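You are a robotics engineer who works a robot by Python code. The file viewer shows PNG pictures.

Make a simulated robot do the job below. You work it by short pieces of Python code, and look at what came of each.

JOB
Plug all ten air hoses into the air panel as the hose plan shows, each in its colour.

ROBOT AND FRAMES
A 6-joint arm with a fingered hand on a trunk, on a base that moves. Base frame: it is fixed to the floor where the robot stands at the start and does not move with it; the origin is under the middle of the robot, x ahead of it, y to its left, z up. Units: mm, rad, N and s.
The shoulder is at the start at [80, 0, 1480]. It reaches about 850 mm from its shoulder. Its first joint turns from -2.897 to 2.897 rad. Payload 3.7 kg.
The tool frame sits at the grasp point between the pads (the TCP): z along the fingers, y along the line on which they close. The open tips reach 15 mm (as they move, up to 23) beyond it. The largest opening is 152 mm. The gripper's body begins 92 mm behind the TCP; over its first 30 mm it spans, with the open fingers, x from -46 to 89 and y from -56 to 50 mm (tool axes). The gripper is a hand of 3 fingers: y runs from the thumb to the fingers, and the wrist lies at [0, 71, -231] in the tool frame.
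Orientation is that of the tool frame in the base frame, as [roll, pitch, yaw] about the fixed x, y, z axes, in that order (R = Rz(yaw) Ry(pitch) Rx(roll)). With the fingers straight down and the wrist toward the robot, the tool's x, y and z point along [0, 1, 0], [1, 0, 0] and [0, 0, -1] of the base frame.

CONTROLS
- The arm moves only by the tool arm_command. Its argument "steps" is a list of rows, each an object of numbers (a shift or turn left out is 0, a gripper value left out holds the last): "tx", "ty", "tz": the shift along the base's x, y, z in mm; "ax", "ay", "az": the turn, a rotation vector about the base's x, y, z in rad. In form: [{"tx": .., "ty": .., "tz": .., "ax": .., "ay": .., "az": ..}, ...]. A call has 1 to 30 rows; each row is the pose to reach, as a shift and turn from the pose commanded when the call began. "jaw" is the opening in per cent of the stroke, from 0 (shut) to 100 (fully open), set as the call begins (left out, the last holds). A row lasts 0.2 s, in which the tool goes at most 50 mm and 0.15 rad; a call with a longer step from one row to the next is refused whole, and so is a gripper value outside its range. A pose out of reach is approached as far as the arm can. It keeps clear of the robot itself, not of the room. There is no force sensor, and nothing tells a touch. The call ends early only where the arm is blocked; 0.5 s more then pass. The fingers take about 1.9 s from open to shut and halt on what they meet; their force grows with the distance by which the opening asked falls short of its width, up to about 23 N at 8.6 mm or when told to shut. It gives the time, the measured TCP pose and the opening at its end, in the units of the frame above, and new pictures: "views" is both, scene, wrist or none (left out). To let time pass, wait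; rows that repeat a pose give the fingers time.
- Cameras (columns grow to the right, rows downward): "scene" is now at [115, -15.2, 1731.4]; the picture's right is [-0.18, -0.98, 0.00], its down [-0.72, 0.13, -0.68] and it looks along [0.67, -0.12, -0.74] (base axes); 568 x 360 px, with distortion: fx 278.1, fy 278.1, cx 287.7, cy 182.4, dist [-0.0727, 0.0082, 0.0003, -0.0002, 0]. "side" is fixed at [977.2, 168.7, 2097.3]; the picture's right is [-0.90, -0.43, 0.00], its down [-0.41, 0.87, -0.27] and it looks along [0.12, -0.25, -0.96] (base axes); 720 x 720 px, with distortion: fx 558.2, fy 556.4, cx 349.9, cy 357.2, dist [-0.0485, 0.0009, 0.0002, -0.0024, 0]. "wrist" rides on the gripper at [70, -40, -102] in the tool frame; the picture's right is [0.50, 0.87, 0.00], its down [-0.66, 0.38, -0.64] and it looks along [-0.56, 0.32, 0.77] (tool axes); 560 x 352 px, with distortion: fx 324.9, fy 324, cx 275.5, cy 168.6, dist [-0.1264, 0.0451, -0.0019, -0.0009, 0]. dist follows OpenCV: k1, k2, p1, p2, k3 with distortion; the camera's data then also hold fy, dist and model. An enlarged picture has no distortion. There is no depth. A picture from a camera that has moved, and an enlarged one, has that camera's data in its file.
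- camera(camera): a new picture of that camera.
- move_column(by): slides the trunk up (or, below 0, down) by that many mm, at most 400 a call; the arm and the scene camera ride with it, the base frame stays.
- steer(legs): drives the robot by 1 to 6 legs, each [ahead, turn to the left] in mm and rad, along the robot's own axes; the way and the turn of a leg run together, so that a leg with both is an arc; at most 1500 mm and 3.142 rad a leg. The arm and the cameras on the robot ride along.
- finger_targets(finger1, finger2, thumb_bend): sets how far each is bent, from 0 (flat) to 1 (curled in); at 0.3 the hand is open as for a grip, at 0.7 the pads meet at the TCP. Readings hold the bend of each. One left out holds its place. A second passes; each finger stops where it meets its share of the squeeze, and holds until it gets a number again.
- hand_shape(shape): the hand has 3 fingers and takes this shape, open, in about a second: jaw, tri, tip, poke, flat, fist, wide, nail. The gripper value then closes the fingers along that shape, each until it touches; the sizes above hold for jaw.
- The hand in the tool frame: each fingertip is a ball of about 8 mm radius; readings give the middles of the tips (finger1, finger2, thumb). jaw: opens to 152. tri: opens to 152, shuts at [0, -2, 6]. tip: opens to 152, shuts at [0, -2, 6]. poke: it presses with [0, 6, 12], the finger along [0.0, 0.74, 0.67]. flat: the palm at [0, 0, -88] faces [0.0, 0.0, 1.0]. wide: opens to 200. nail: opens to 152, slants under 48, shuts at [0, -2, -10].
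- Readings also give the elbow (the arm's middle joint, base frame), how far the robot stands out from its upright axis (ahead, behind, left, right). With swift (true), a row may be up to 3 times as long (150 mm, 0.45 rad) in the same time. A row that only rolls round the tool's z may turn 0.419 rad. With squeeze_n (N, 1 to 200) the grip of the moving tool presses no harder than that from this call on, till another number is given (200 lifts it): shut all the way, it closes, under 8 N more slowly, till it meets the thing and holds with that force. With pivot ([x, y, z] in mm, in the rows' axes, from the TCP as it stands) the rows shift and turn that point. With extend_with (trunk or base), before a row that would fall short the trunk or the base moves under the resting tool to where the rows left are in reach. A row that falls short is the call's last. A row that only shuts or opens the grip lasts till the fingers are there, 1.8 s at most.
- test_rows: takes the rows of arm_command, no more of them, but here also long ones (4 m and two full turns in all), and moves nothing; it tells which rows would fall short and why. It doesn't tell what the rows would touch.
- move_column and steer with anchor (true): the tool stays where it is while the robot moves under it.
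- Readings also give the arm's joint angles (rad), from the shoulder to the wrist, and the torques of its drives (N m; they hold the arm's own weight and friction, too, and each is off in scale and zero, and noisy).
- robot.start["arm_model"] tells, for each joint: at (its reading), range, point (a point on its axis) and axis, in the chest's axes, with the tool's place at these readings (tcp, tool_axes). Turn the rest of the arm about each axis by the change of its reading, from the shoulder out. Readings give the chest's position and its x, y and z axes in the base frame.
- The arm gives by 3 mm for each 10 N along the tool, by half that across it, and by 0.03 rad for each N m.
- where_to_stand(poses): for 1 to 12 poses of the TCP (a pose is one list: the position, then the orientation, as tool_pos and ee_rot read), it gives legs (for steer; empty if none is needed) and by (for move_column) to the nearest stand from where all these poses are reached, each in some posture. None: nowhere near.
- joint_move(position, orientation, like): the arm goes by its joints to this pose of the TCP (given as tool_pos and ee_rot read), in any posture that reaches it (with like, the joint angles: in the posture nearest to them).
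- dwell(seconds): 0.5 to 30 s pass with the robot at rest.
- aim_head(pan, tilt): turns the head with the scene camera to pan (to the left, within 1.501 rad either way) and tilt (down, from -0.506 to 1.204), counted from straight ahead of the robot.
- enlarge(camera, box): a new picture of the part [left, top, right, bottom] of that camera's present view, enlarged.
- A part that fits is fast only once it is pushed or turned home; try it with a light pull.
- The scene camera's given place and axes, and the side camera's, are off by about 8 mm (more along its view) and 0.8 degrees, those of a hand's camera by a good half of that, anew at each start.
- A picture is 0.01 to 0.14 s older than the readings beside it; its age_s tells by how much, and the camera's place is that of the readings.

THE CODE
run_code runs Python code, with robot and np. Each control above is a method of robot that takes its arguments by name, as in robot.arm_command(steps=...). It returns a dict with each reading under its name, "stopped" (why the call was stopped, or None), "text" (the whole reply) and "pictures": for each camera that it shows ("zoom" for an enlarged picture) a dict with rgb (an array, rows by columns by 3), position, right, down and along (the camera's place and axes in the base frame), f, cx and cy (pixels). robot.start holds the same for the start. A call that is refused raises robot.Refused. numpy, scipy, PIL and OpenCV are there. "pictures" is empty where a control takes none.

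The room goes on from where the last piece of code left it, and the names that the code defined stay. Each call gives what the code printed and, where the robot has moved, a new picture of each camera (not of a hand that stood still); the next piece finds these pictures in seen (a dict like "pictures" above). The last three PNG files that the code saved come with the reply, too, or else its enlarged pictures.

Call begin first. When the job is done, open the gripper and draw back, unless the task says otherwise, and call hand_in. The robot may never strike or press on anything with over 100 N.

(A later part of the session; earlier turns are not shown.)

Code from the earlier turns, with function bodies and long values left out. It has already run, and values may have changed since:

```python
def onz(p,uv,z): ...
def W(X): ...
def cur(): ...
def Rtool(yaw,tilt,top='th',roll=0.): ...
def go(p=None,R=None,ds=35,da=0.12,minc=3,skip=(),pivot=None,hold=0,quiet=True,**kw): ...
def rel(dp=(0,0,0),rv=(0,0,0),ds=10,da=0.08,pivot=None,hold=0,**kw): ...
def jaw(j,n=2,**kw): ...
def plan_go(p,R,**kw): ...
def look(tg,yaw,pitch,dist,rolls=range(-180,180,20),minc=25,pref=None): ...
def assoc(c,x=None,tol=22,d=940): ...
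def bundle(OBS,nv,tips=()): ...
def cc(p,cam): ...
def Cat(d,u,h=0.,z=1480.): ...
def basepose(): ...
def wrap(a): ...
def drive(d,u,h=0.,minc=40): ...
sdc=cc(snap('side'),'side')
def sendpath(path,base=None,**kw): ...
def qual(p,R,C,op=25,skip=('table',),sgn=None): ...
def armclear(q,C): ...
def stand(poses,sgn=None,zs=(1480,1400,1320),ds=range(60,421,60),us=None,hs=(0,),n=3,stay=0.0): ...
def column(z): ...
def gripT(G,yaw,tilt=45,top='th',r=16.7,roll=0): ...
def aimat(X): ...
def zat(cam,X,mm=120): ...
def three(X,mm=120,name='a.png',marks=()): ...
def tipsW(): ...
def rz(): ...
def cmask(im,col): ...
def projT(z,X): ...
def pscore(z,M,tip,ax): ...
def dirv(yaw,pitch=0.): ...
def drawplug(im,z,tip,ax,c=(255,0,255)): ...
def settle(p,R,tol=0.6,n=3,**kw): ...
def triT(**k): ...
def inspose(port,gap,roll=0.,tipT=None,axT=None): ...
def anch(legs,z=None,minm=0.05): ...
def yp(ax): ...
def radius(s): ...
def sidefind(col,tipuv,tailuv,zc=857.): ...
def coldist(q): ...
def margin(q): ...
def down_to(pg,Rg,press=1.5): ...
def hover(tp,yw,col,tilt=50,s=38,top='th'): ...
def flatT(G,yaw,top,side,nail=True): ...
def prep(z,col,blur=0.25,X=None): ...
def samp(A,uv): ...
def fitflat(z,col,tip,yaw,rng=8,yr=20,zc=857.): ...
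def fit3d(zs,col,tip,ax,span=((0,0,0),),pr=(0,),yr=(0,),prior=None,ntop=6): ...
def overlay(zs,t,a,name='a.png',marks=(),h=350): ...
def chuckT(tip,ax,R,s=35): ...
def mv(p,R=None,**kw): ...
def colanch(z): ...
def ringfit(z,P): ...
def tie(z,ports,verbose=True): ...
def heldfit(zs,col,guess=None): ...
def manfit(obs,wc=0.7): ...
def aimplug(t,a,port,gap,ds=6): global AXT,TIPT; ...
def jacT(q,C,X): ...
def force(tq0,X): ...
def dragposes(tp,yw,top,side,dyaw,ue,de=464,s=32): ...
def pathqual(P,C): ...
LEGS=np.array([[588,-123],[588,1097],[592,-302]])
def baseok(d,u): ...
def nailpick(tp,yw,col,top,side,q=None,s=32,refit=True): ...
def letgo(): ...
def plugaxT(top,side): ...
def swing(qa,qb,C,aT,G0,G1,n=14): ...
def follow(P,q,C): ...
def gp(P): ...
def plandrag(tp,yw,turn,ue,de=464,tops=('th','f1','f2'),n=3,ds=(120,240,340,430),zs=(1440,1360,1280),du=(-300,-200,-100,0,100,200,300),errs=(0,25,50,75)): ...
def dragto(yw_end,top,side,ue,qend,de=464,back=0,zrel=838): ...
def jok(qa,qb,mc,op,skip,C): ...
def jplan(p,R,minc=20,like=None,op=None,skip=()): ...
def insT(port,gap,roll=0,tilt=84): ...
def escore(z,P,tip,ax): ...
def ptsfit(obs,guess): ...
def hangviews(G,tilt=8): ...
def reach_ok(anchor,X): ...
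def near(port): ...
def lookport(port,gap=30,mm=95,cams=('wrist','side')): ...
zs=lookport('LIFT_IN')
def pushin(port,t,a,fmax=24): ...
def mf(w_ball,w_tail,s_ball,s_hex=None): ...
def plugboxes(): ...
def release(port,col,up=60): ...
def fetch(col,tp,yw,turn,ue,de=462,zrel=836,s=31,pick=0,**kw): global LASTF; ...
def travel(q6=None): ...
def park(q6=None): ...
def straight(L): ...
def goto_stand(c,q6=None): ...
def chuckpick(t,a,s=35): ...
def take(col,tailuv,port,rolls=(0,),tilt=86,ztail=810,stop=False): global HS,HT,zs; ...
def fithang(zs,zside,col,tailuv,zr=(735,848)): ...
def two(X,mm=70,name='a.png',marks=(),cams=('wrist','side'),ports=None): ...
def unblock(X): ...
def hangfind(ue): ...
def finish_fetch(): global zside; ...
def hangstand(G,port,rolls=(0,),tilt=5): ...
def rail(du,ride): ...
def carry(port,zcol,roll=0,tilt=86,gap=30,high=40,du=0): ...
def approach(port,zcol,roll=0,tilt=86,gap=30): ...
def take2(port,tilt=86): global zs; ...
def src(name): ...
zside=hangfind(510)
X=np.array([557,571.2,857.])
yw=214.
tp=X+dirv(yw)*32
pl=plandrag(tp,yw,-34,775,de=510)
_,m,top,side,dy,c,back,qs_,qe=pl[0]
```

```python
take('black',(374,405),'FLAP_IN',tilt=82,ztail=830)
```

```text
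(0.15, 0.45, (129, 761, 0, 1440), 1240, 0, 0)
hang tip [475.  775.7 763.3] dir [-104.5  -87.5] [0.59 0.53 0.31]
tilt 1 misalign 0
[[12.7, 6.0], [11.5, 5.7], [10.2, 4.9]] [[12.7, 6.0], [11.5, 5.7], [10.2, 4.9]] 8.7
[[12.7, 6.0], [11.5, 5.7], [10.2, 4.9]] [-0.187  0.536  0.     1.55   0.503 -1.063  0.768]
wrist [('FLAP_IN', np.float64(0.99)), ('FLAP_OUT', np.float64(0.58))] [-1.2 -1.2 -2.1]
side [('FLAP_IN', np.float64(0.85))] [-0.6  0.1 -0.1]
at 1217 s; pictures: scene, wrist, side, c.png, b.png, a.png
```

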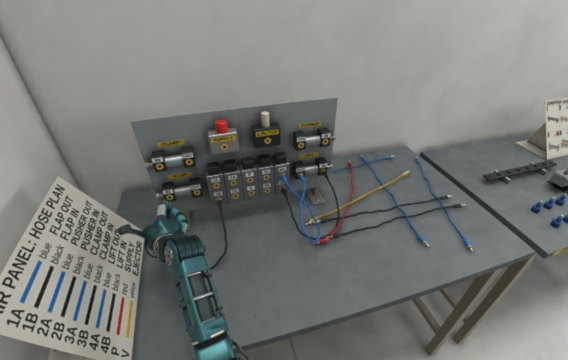

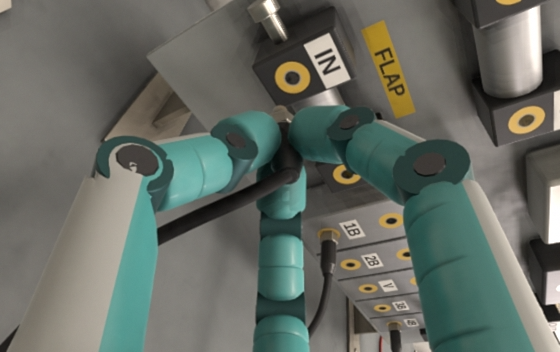

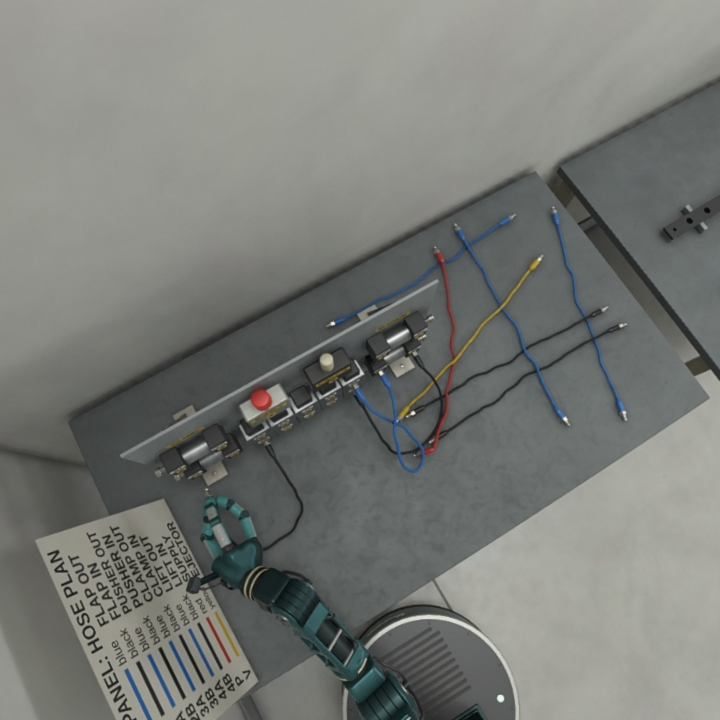

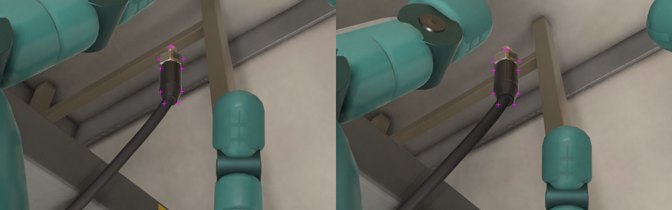

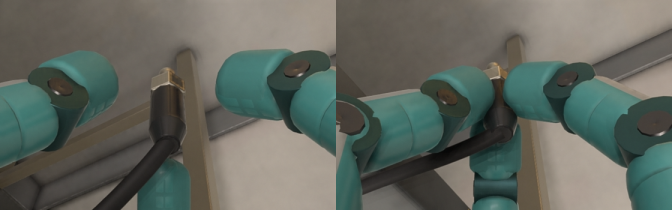

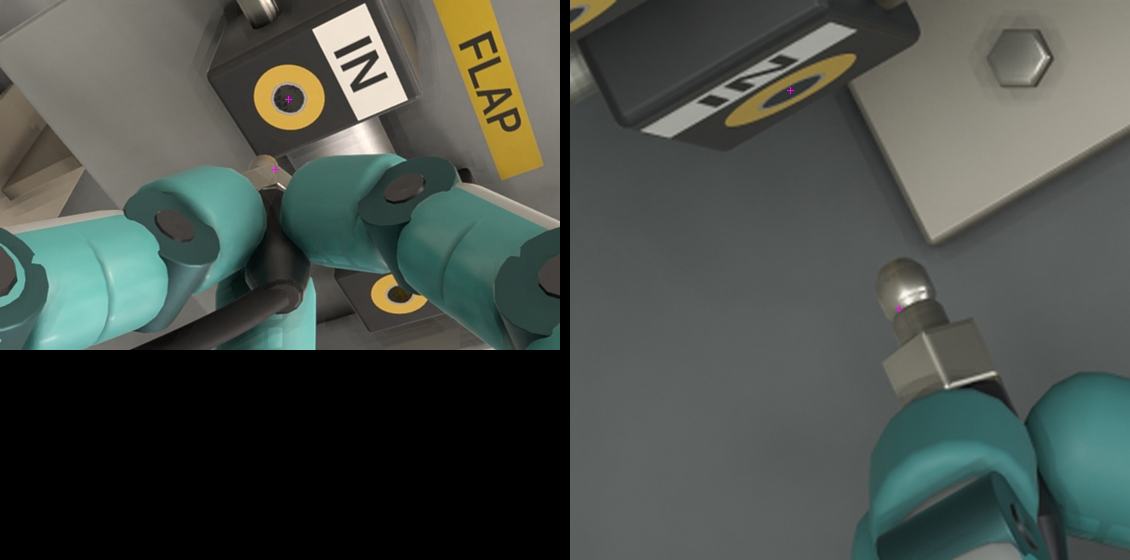

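```python
t,a=mf((264,169),(286,296),(904,286),(927,340)); ok=pushin('FLAP_IN',t,a)
print(ok)
if ok:
    release('FLAP_IN','black'); park(0)
```

```text
tip [916.7 903.1 990.2] dir [  2.  -12.4] s 38.5 off [-0.3  2.  -1.2] rel tool 4.6 res [-0.1 -0.  -0.5 -0.6 -0.1 -0.2  0.6  0.7]
push [(-1.1, 7), (0.8, -2), (3.8, 3), (4.3, 6), (6.5, 7), (8.6, 12), (9.4, 13), (10.4, 16), (13.7, 18), (14.0, 21), (14.9, 20), (15.1, 31)] lat [-0.3  0.5] [ 3.2 -0.5]
pull [(13.0, 2), (12.6, -5), (12.6, -8), (11.6, -7), (10.3, -13)]
True
at 1244 s; pictures: scene, wrist, side, c.png
```

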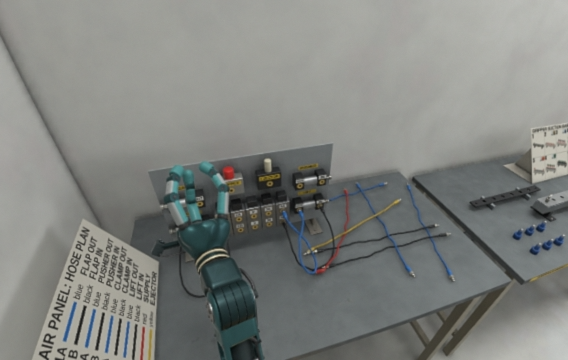

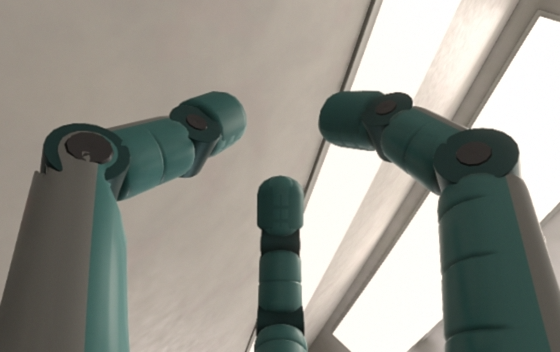

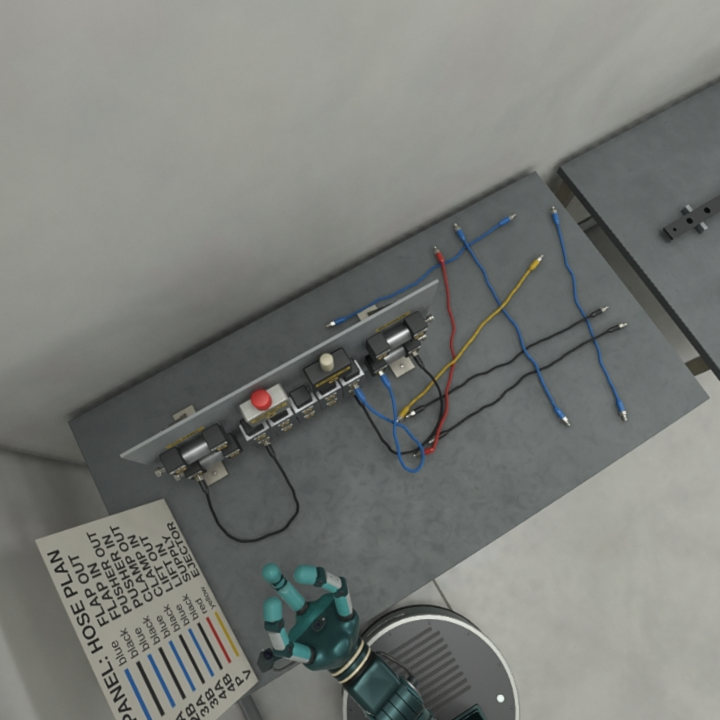

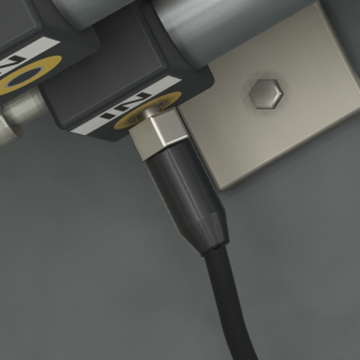

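```python
tp,yw,sc=sidefind('yellow',(543,256),(531,268));print(tp,yw,sc)
pl=plandrag(tp,yw,-180-yw,230,de=462)
```

```text
[1020.35   -25.326  857.   ] -72.43632032931934 0.91
(0.13, 'f1', -1, -33, (430, 302, 0, 1360), 300)
(0.09, 'f1', -1, -33, (430, 202, 0, 1440), 300)
at 1244 s; pictures: 1068_zoom.png
```

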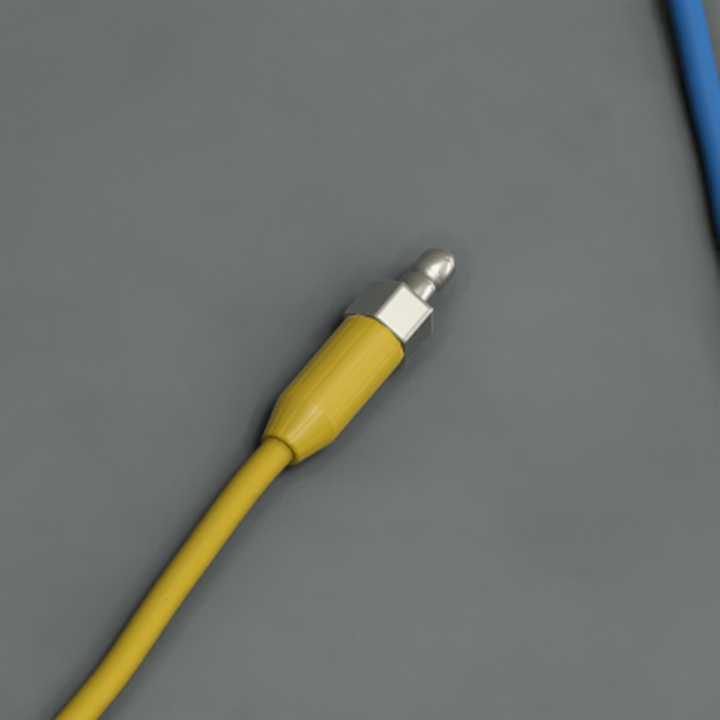

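```python
for ue in (80,160,260):
    print(ue);pl=plandrag(tp,yw,-180-yw,ue,de=462,ds=(400,440,475),du=(100,150,200,250,300),zs=(1440,1380,1320,1260))
print('relocate');pl=plandrag(tp,yw,-70,60,de=760,ds=(400,440,475),du=(200,250,300,350),zs=(1440,1380,1320,1260))
print(LEGS)
```

```text
80
(0.3, 'th', 1, -33, (475, 327, 0, 1320), 345)
(0.3, 'th', 1, -33, (475, 277, 0, 1380), 345)
(0.27, 'th', 1, -33, (440, 277, 0, 1320), 310)
160
(0.27, 'f1', -1, -33, (440, 217, 0, 1380), 310)
(0.18, 'f1', -1, -58, (475, 267, 0, 1440), 345)
(0.18, 'th', 1, -33, (475, 367, 0, 1260), 345)
260
(0.2, 'f1', -1, -33, (475, 217, 0, 1440), 345)
(0.18, 'f1', -1, -33, (475, 267, 0, 1440), 345)
(0.15, 'f1', -1, -33, (440, 267, 0, 1380), 310)
relocate
(0.28, 'th', 1, -45, (475, 317, 0, 1320), 0)
(0.28, 'f1', -1, -70, (475, 217, 0, 1440), 0)
(0.26, 'th', 1, -45, (475, 267, 0, 1380), 0)
[[ 588 -123]
 [ 588 1097]
 [ 592 -302]]
at 1244 s; pictures: none, as the robot has not moved
```

```python
kw=dict(ds=(440,475),du=(150,200,250),zs=(1440,1380,1320),errs=(0,25,50))
fetch('yellow',tp,yw,-180-yw,165,de=468,**kw)
```

```text
(0.17, 'f1', -1, -58, (475, 270, 0, 1440), 345)
(0.17, 'f1', -1, -58, (475, 220, 0, 1440), 345)
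(0.12, 'f1', -1, -58, (440, 220, 0, 1440), 310)
base [ 189.  274. 1443.] -1.6
wrist fit [2.1 0.6 0. ] 1.8 1.0
tips [858.5 859.  858.3] [[15.8, -11.1], [15.2, -10.8], [16.0, -10.8]]
at edge [[16.7, -11.5], [14.3, -11.6], [16.6, -11.9]]
at 1305 s; pictures: scene, wrist, side, a.png, c.png
```

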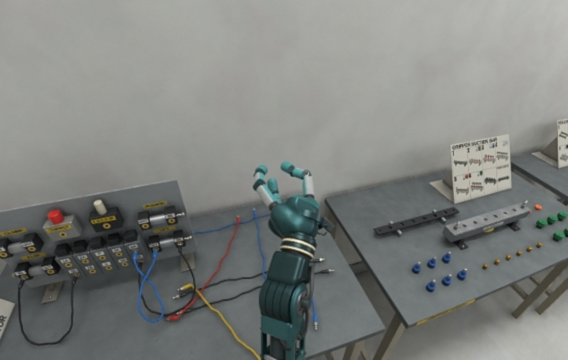

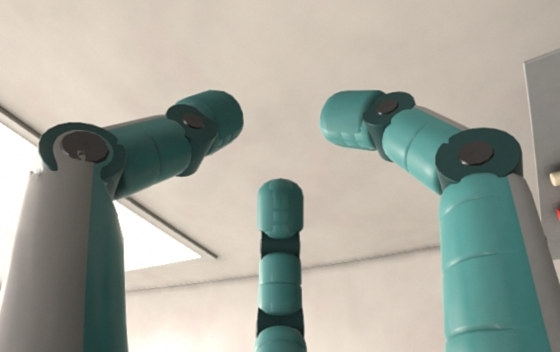

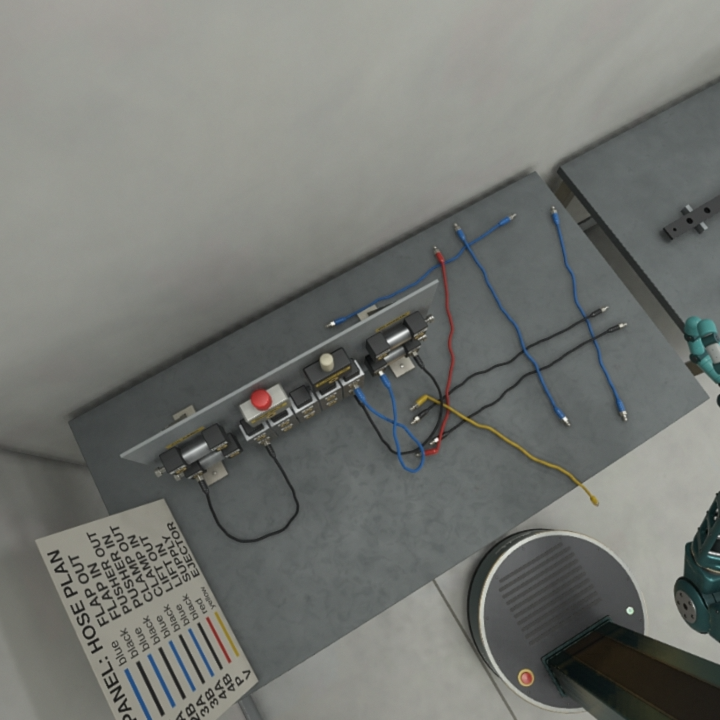

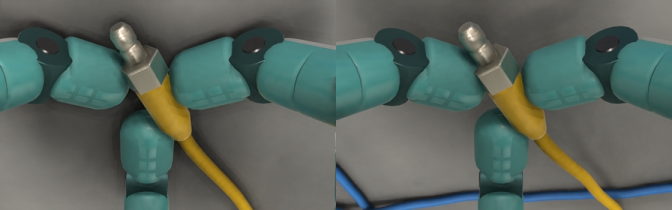

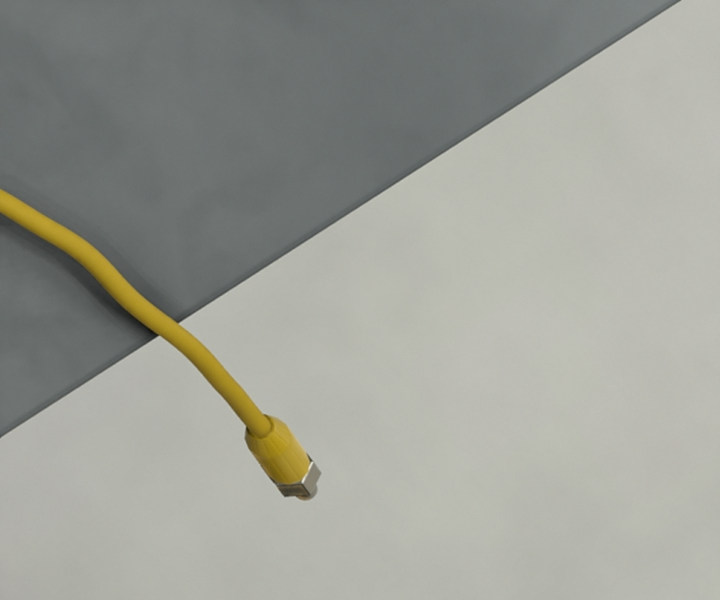

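```python
z=robot.enlarge(camera='side',box=[370,360,490,480])
```

```text
at 1305 s; pictures: 1104_zoom.png
```

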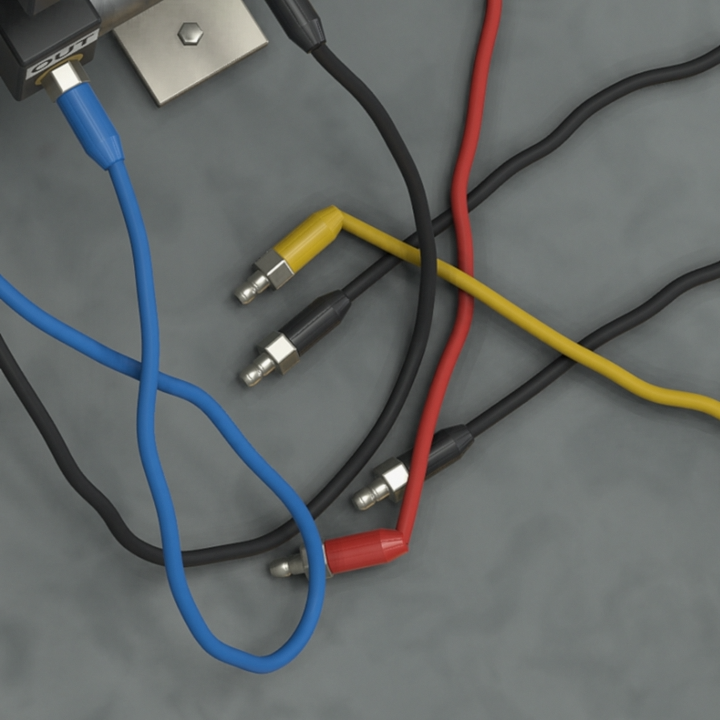

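```python
code='''
def take3(col,tailuv,port,via=(),rolls=(0,),tilt=84,ztail=820):
    global zs
    take(col,tailuv,port,rolls=rolls,tilt=tilt,ztail=ztail,stop=True)
    if sum(fit3d.last)<0.75:print('fit doubtful');return
    take4(port,via,tilt)
def take4(port,via=(),tilt=84):
    global zs
    if not chuckpick(*HT[:2]):print('MISSED');return
    Rv=Rtool(180,3,'f1');p0=cur()[0]
    if len(via):
        go([495,p0[1],905],Rv,ds=14,da=0.06,minc=0)
        for v in via:
            c=plan_go(np.array(v,float),Rv)
            if c['ok'] and c['margin']>0.03 and c['clear'][0]>5:go(v,Rv,ds=16)
            else:print('via skipped',v,c)
    carry(port,HS[4],roll=HS[5],tilt=tilt,du=HS[6]);zs=lookport(port)
'''
open('lib24.py','w').write(code);exec(code)
take3('yellow',(258,427),'V',via=[(485,100,960),(480,40,985),(500,120,930)],tilt=80)
```

```text
(0.35, 0.45, (128, 277, -2, 1440), 1240, 0, 381)
hang tip [455.2 182.1 767. ] dir [-153.3  -44.6] [0.75 0.64 0.7 ]
check the fit
tilt 9 misalign 35
[[11.6, 5.6], [11.7, 5.5], [12.6, 5.1]] [[11.6, 5.6], [11.7, 5.5], [12.6, 5.1]] 10.9
base [ 128.  277. 1441.] 91.3 moved [-2.8 14.2  0.4]
base [ 125.  407. 1443.] 91.2 moved [-0.2 -0.6 -0.2]
base [ 120.  662. 1442.] 0.5 moved [-0.3  5.3  0.2]
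[[10.3, 5.2], [11.7, 5.5], [12.6, 5.1]] [ 0.154  0.522  0.     1.447  0.782 -1.173  0.454]
wrist [('V', np.float64(1.0))] [-0.7 -1.5 -0.3]
side [('V', np.float64(0.87))] [-0.5  0.5 -0.1]
at 1385 s; pictures: scene, wrist, side, c.png, b.png, a.png
```

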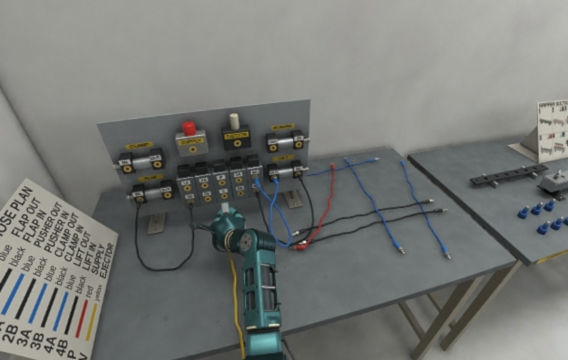

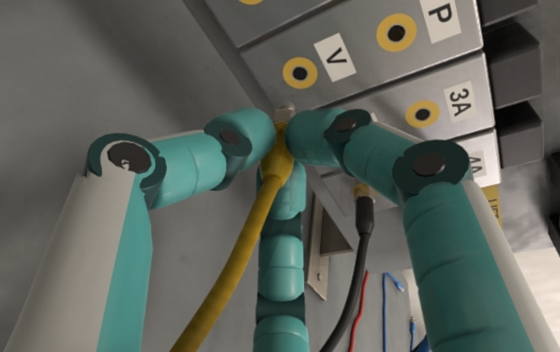

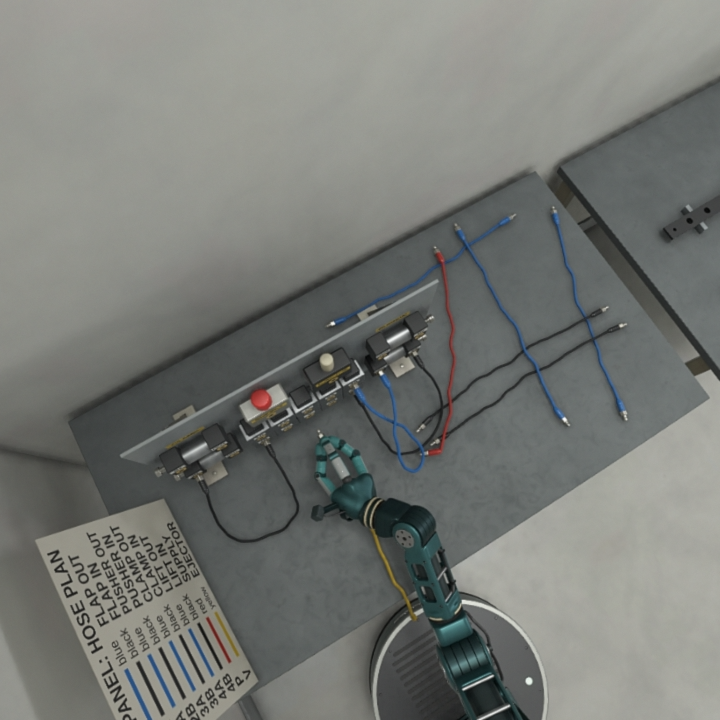

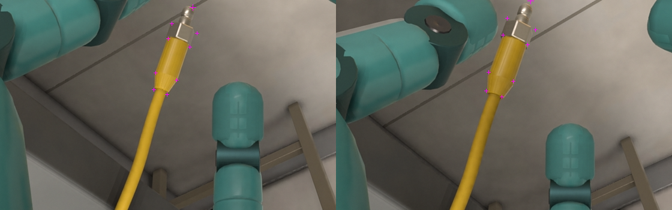

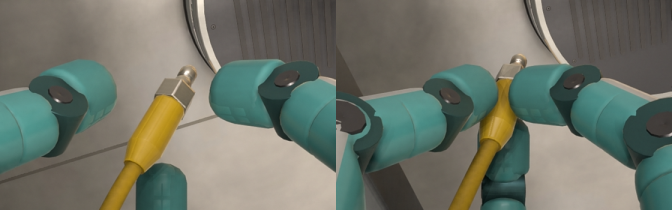

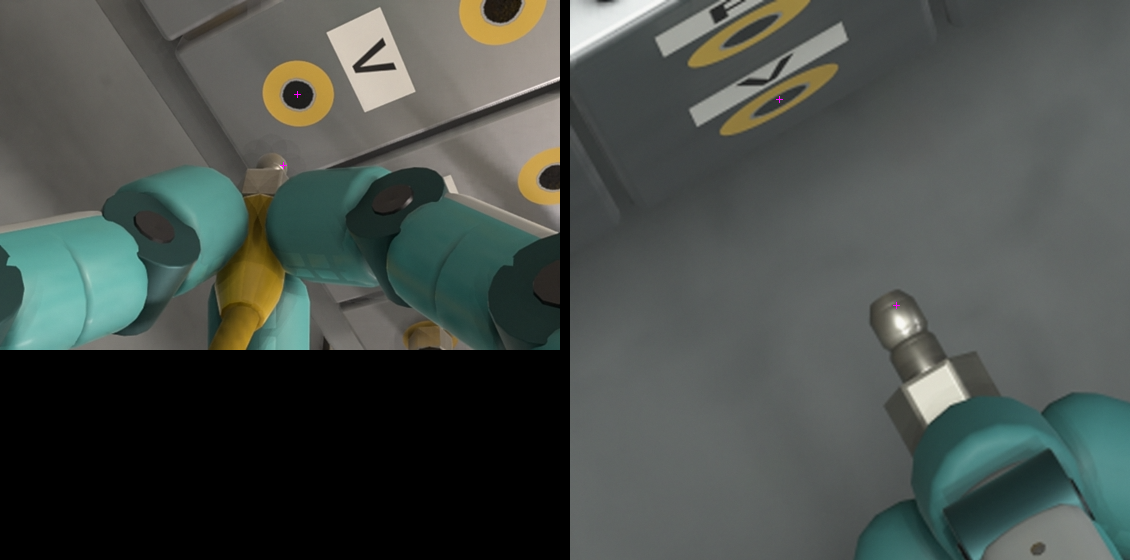

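```python
t,a=mf((273,167),(240,315),(897,319),(929,376)); ok=pushin('V',t,a)
print(ok)
if ok:
    release('V','yellow'); park(0)
```

```text
tip [912.  659.7 953.1] dir [0.4 0.2] s 36.7 off [-0.   0.7  2. ] rel tool 10.3 res [ 0.1  0.  -0.3 -0.4  0.1 -0.1  0.3  0.5]
push [(-1.2, -3), (3.0, 1), (4.7, 1), (4.8, 9), (8.1, 8), (9.3, 11), (9.3, 14), (10.8, 17), (15.6, 10), (16.0, 17), (15.2, 20), (17.4, 25)] lat [-0.1  0.3] [ 0.3 -0.5]
pull [(16.8, -2), (16.1, 1), (15.8, -9)]
True
at 1413 s; pictures: scene, wrist, side, c.png
```

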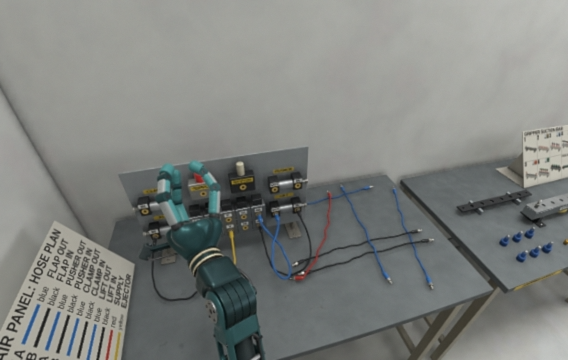

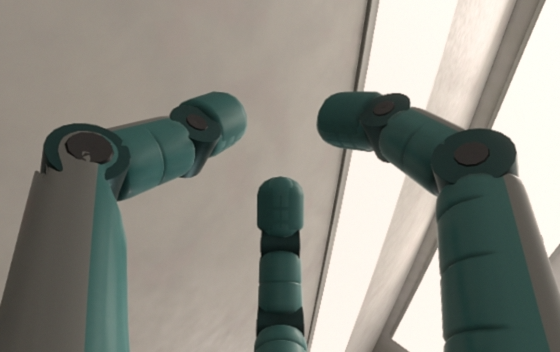

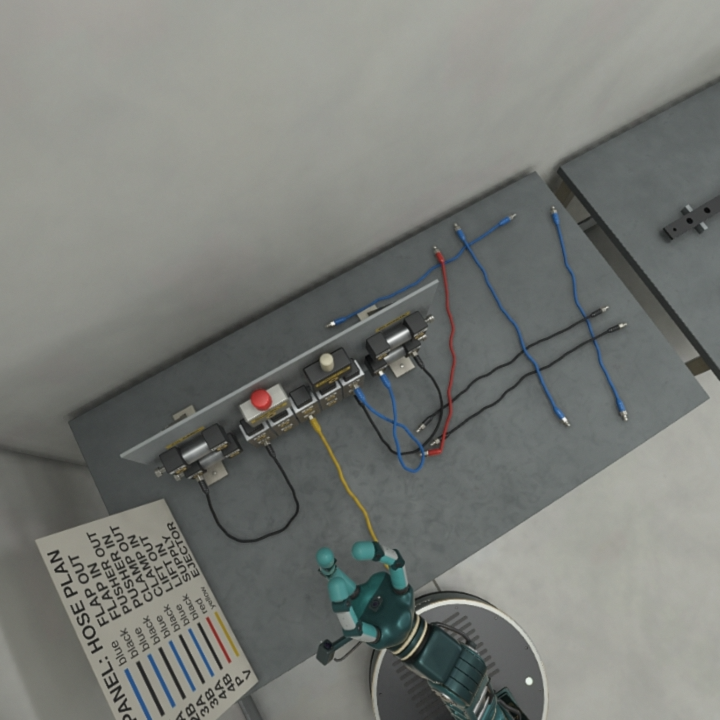

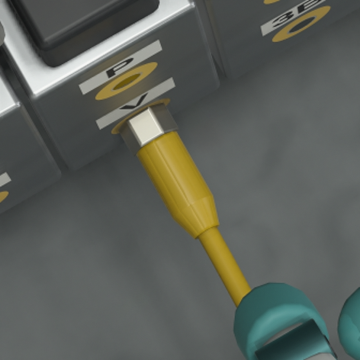

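```python
tp,yw,sc=sidefind('blue',(571,426),(560,411));print(tp,yw,sc)
turn=float(np.degrees(wrap(np.radians(180-yw))))
if sc>0.6: fetch('blue',tp,yw,turn,260,de=463)
```

```text
[647.503 169.611 857.   ] -175.40400874918714 0.94
(0.3, 'th', 1, -5, (240, 415, 0, 1440), 110)
(0.3, 'th', 1, -5, (240, 515, 0, 1360), 0)
(0.3, 'th', 1, -5, (240, 515, 0, 1360), 110)
base [ 198.  413. 1438.] 0.9
wrist fit [0.1 1.5 0. ] -2.8 0.96
tips [857.2 856.8 857.4] [[14.0, -11.6], [13.3, -10.9], [18.1, -10.5]]
at edge [[14.2, -9.9], [13.3, -10.9], [18.1, -10.5]]
at 1471 s; pictures: scene, wrist, side, a.png, c.png
```

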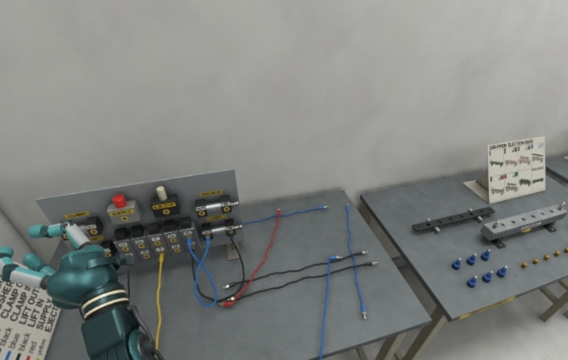

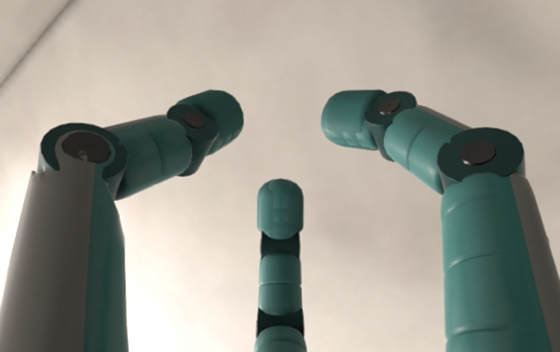

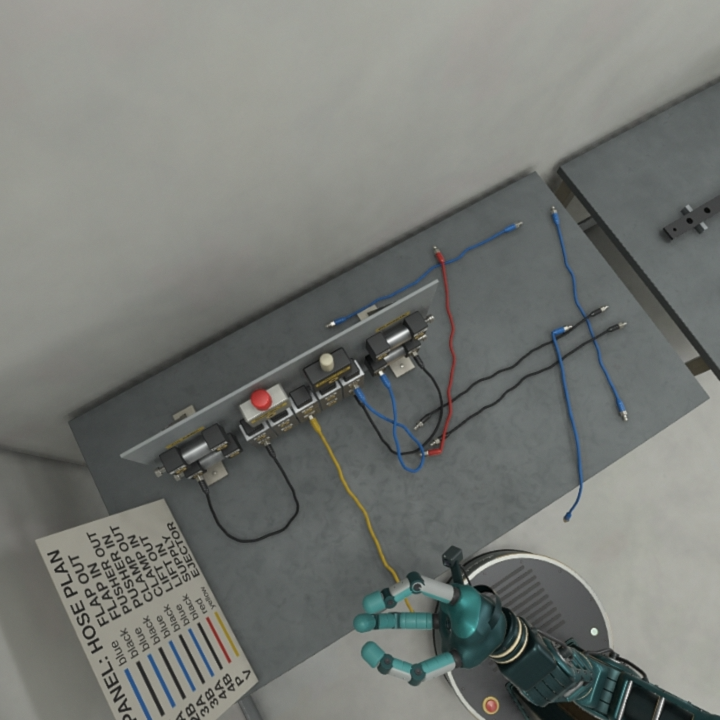

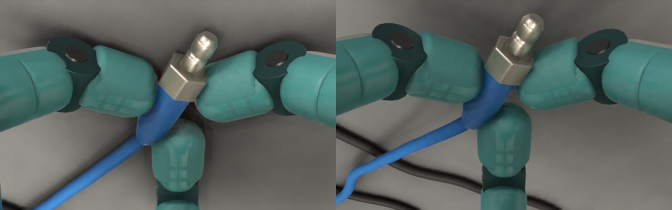

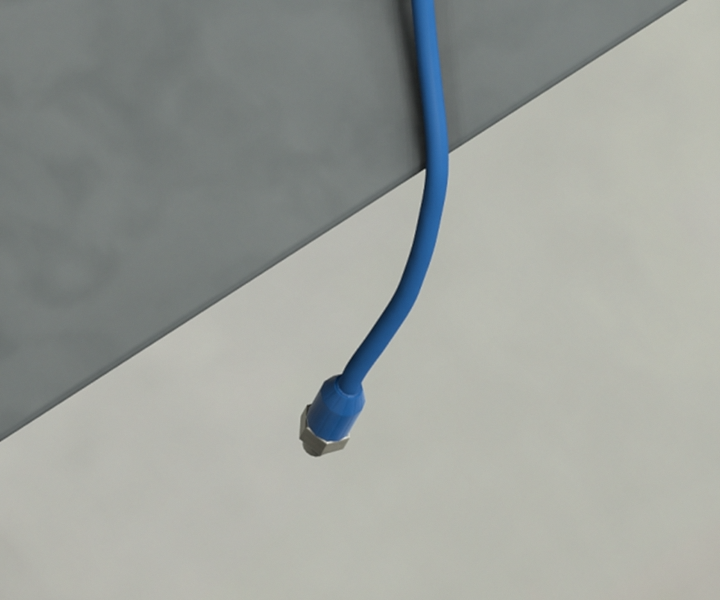

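```python
take3('blue',(350,385),'1A',tilt=82,ztail=805)
```

```text
(0.35, 0.45, (129, 413, 1, 1440), 1240, 0, 350)
hang tip [457.3 255.4 717.6] dir [160.  -66.2] [0.67 0.63 0.66]
check the fit
tilt 5 misalign 18
[[14.0, 5.0], [12.3, 5.5], [9.6, 5.2]] [[14.0, 5.0], [12.3, 5.5], [9.6, 5.2]] 9.1
base [ 129.  413. 1439.] 90.6 moved [-0.2  6.2  0. ]
base [ 127.  544. 1438.] 90.6 moved [ 0.1 -0.4  0.1]
base [ 124.  759. 1438.] -3.1 moved [ -0.2 -32.8   1.4]
[[14.0, 5.0], [12.5, 6.6], [6.4, 4.5]] [ 0.068  0.555  0.     1.576  0.74  -1.257  0.56 ]
wrist [('1A', np.float64(1.0))] [-0.7 -0.6 -1.4]
side [('1A', np.float64(0.9))] [-0.3  0.4 -0. ]
at 1556 s; pictures: scene, wrist, side, c.png, b.png, a.png
```

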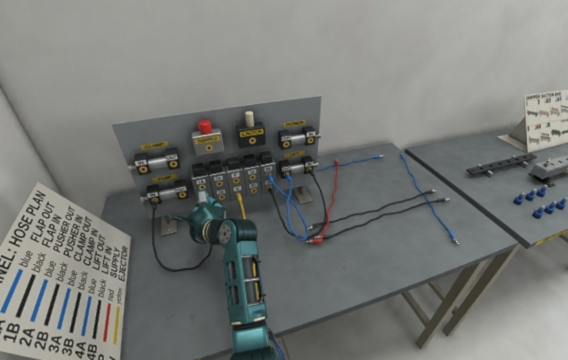

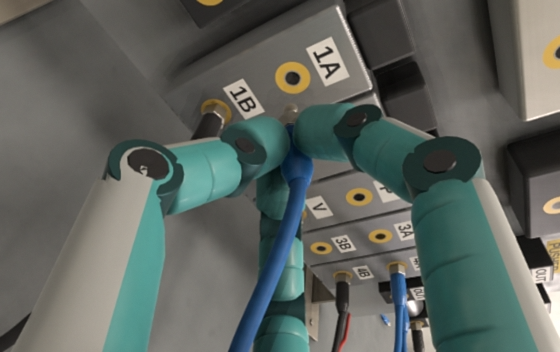

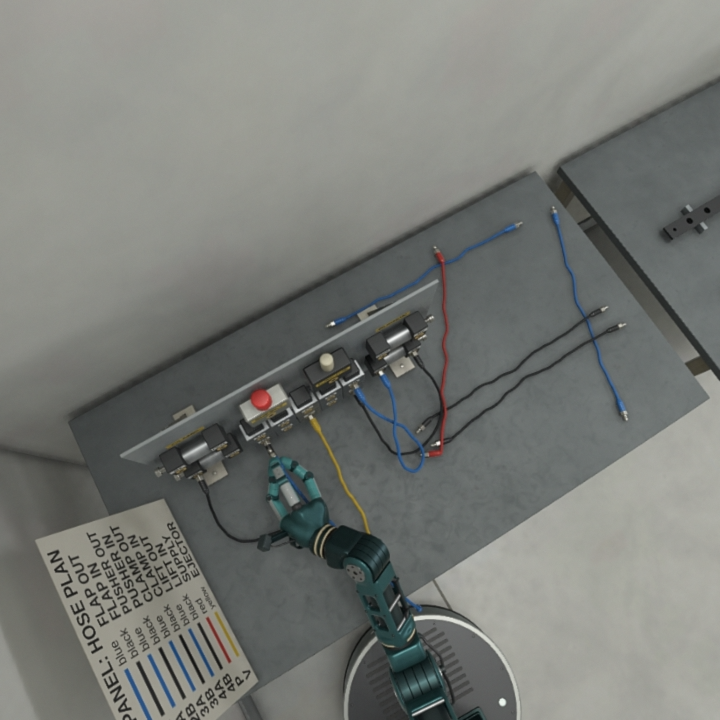

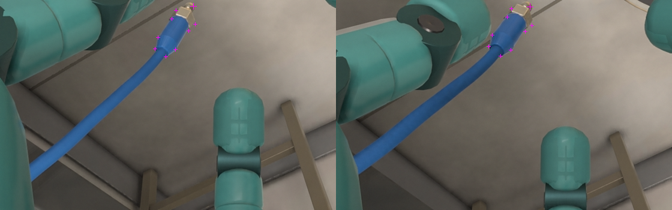

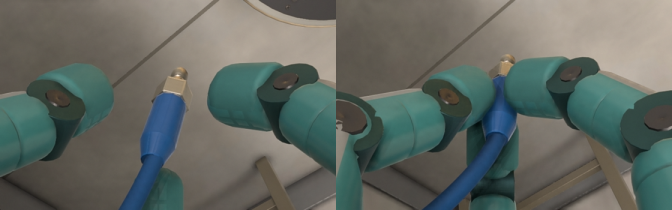

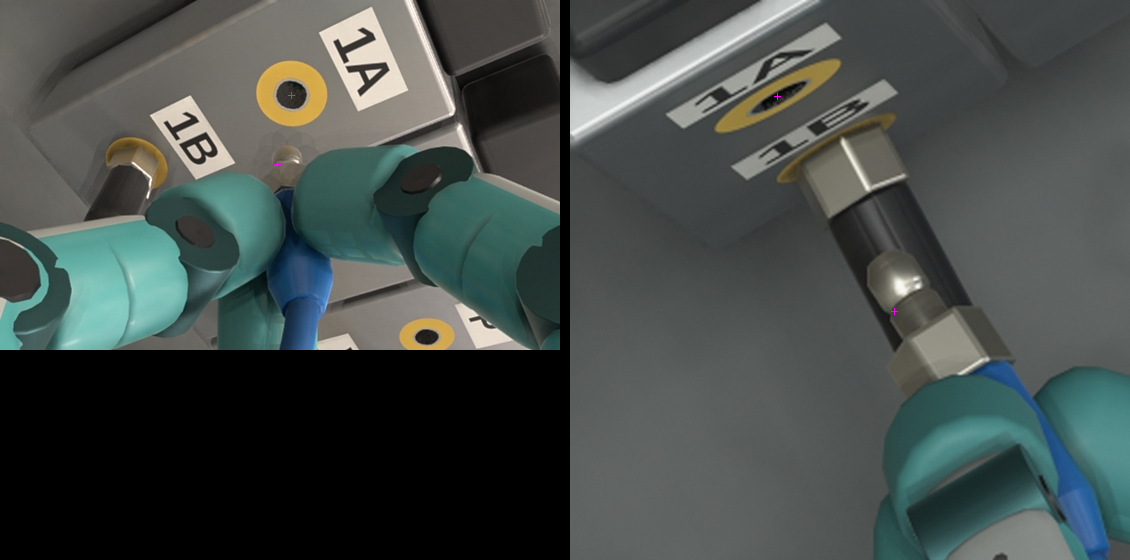

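```python
t,a=mf((287,159),(303,308),(895,278),(930,336)); ok=pushin('1A',t,a)
print(ok,rz())
if ok:
    release('1A','blue'); park(0); zside=hangfind(650)
```

```text
tip [ 916.9  761.2 1008.6] dir [ 6.3 -6.8] s 37.0 off [-0.7  3.1 -3.2] rel tool 6.2 res [-0.   0.1 -0.5 -0.1 -0.2 -0.2  0.4  0.2]
push [(-3.2, 1), (0.8, -1), (3.5, -2), (5.4, -3), (7.9, -4), (12.7, -4), (13.2, -4), (16.0, 0), (18.4, -1), (20.7, 0)] lat [ 0.1 -2.1] [ 0.  -0.3]
pull [(20.5, -1), (18.4, -1), (16.5, -3), (13.5, -1)]
False [[8.3, 7.8], [8.8, 8.7], [1.7, 7.7]]
at 1573 s; pictures: scene, wrist, side
```

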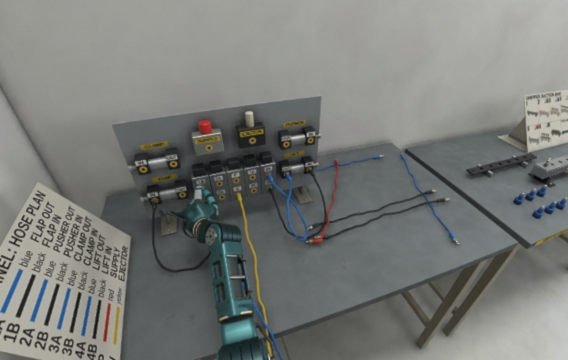

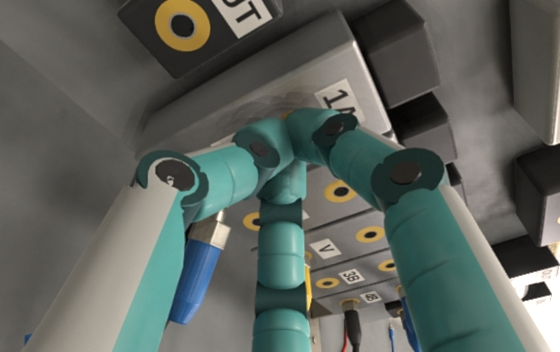

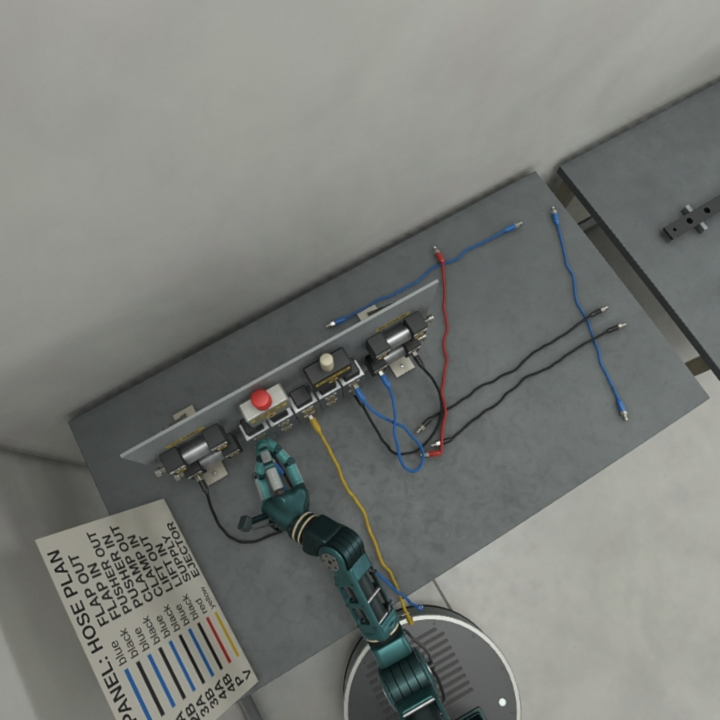

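```python
z1=robot.enlarge(camera='side',box=[220,420,340,540]);z2=robot.enlarge(camera='side',box=[330,520,460,650]);z3=robot.enlarge(camera='scene',box=[160,170,280,290])
print(cur()[0],np.round(tipsW(),1))
```

```text
[ 918.129  768.559 1003.1  ] [[ 926.   767.3 1011.2]
 [ 925.9  760.2  998.4]
 [ 925.9  769.3 1002.2]]
at 1577 s; pictures: 1260_zoom.png, 1261_zoom.png, 1262_zoom.png
```

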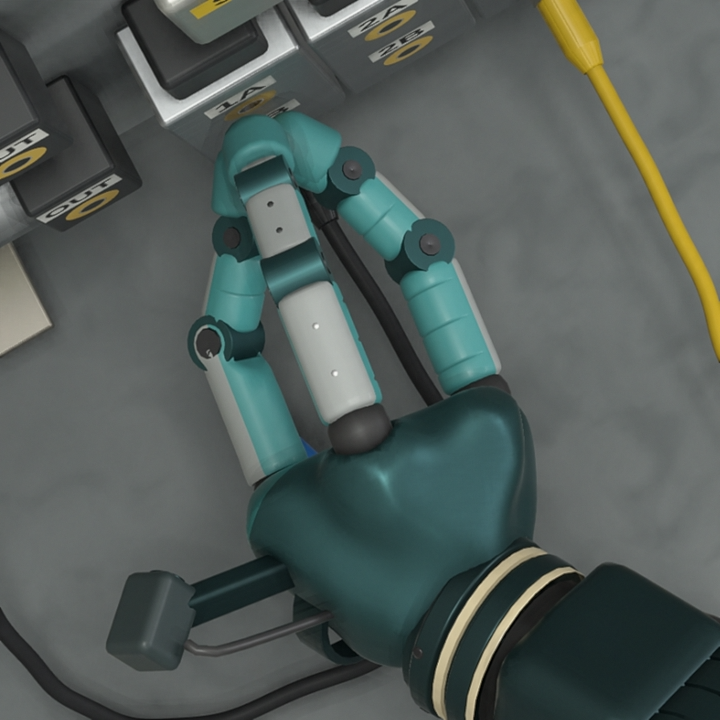

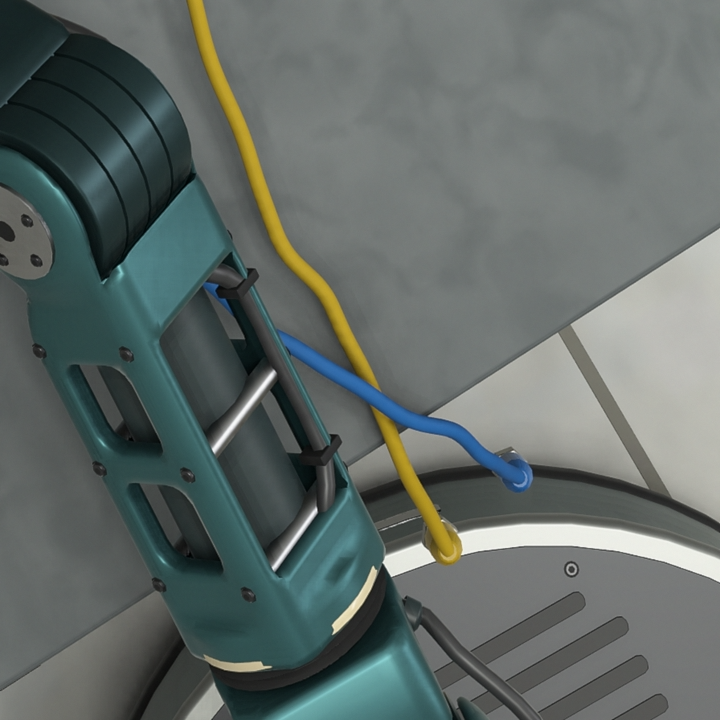

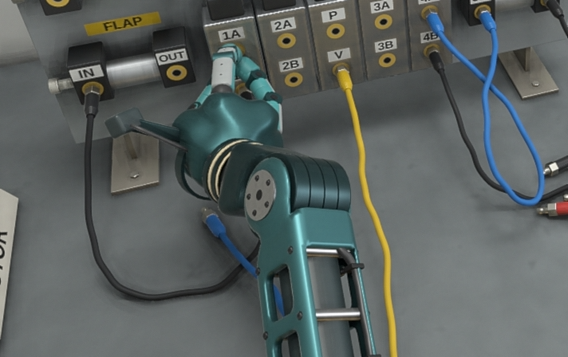

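```python
rel([-35,0,15],ds=8);jaw(22,n=3);rel([-45,0,60],ds=15);park(-1.5);zside=hangfind(640)
for n in ['rz','chuckT','tipsW']:
    print(n, globals()[n].__code__.co_filename)
import subprocess
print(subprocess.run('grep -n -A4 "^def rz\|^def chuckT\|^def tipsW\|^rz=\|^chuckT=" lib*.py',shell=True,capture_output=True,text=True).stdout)
print(rz(),np.round((tipsW()-cur()[0])@cur()[1],1))
R=Rtool(180,0,'f1');print(np.round(R,2),chuckT(np.array([0,0,0.]),np.array([0,0,-1.]),R,35))
```

```text
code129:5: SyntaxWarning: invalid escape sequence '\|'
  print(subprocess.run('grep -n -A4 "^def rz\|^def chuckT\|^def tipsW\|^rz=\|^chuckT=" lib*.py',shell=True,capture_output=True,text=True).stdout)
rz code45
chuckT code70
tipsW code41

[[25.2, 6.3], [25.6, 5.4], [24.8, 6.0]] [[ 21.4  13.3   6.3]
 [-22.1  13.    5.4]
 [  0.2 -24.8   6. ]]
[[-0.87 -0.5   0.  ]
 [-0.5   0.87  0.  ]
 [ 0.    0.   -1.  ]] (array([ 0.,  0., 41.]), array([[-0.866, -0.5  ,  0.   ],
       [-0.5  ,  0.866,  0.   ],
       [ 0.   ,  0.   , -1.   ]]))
at 1593 s; pictures: scene, wrist, side, c.png
```

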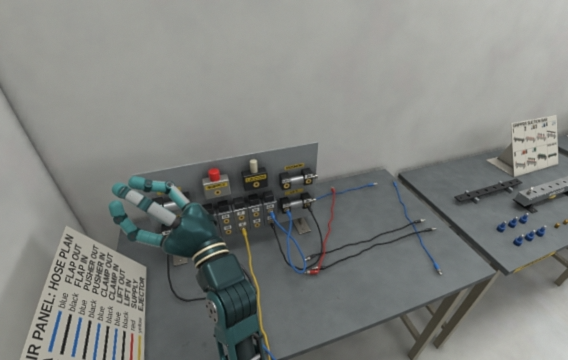

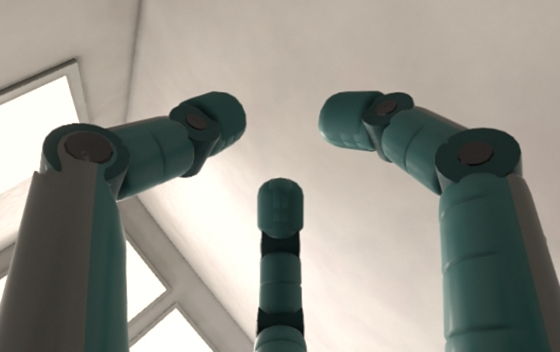

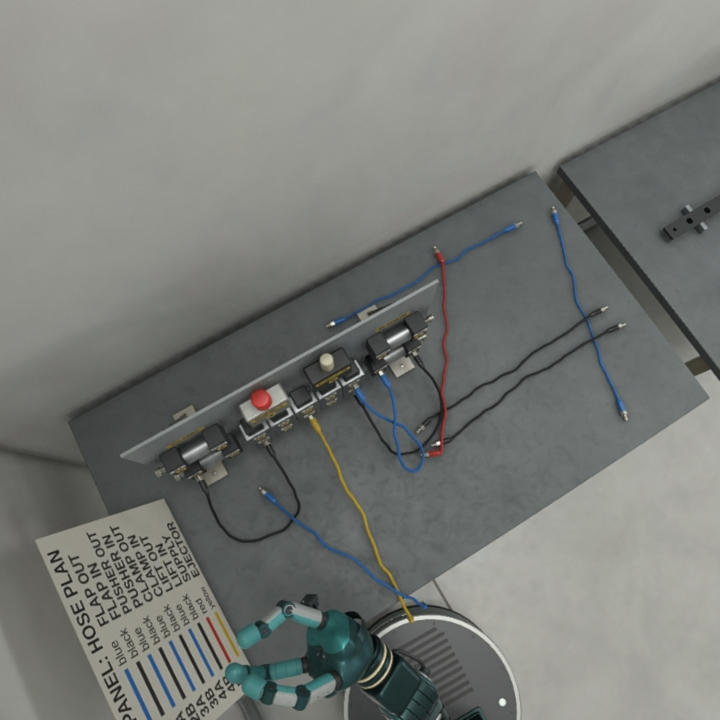

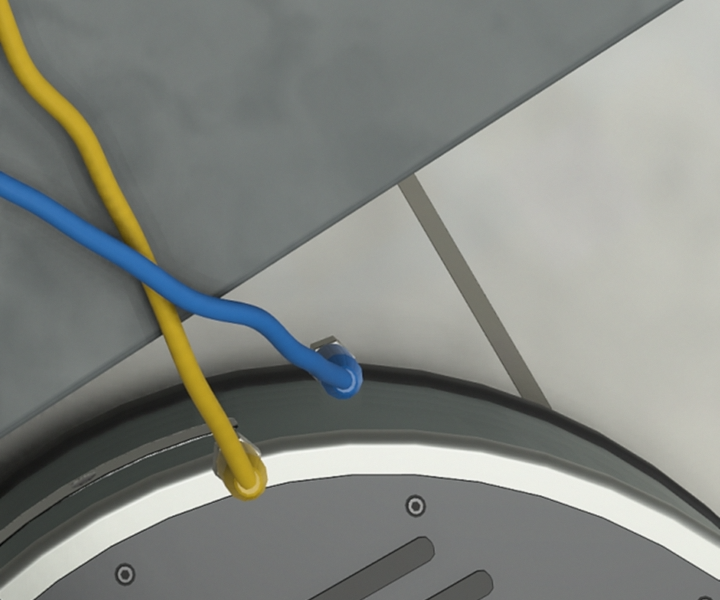

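```python
def spx(uv,z=853.):
    return W(onz(cc(seen['side'],'side'),uv,z))
try:
    for uv in [(262,489),(273,502),(297,522),(325,545),(355,560),(380,581),(403,596),(425,607)]: print(uv,np.round(spx(uv),1))
except Exception as e:
    print(e)
    for uv in [(262,489),(273,502),(297,522),(325,545),(355,560),(380,581),(403,596),(425,607)]: print(uv,np.round(W(onz(sdc,uv,853)),1))
print(np.round(W(onz(zside,(343,381),830)),1),np.round(W(onz(zside,(247,482),830)),1))
z=zat('side',np.array([600,720,853.]),260)
```

```text
(262, 489) [873.9 825.2 853. ]
(273, 502) [837.7 817.6 853. ]
(297, 522) [775.3 793.1 853. ]
(325, 545) [704.3 764.8 853. ]
(355, 560) [646.2 725.4 853. ]
(380, 581) [583.8 701.7 853. ]
(403, 596) [534.3 675.8 853. ]
(425, 607) [492.8 647.9 853. ]
[489.3 647.8 830. ] [480.7 685.5 830. ]
at 1593 s; pictures: 1272_zoom.png
```

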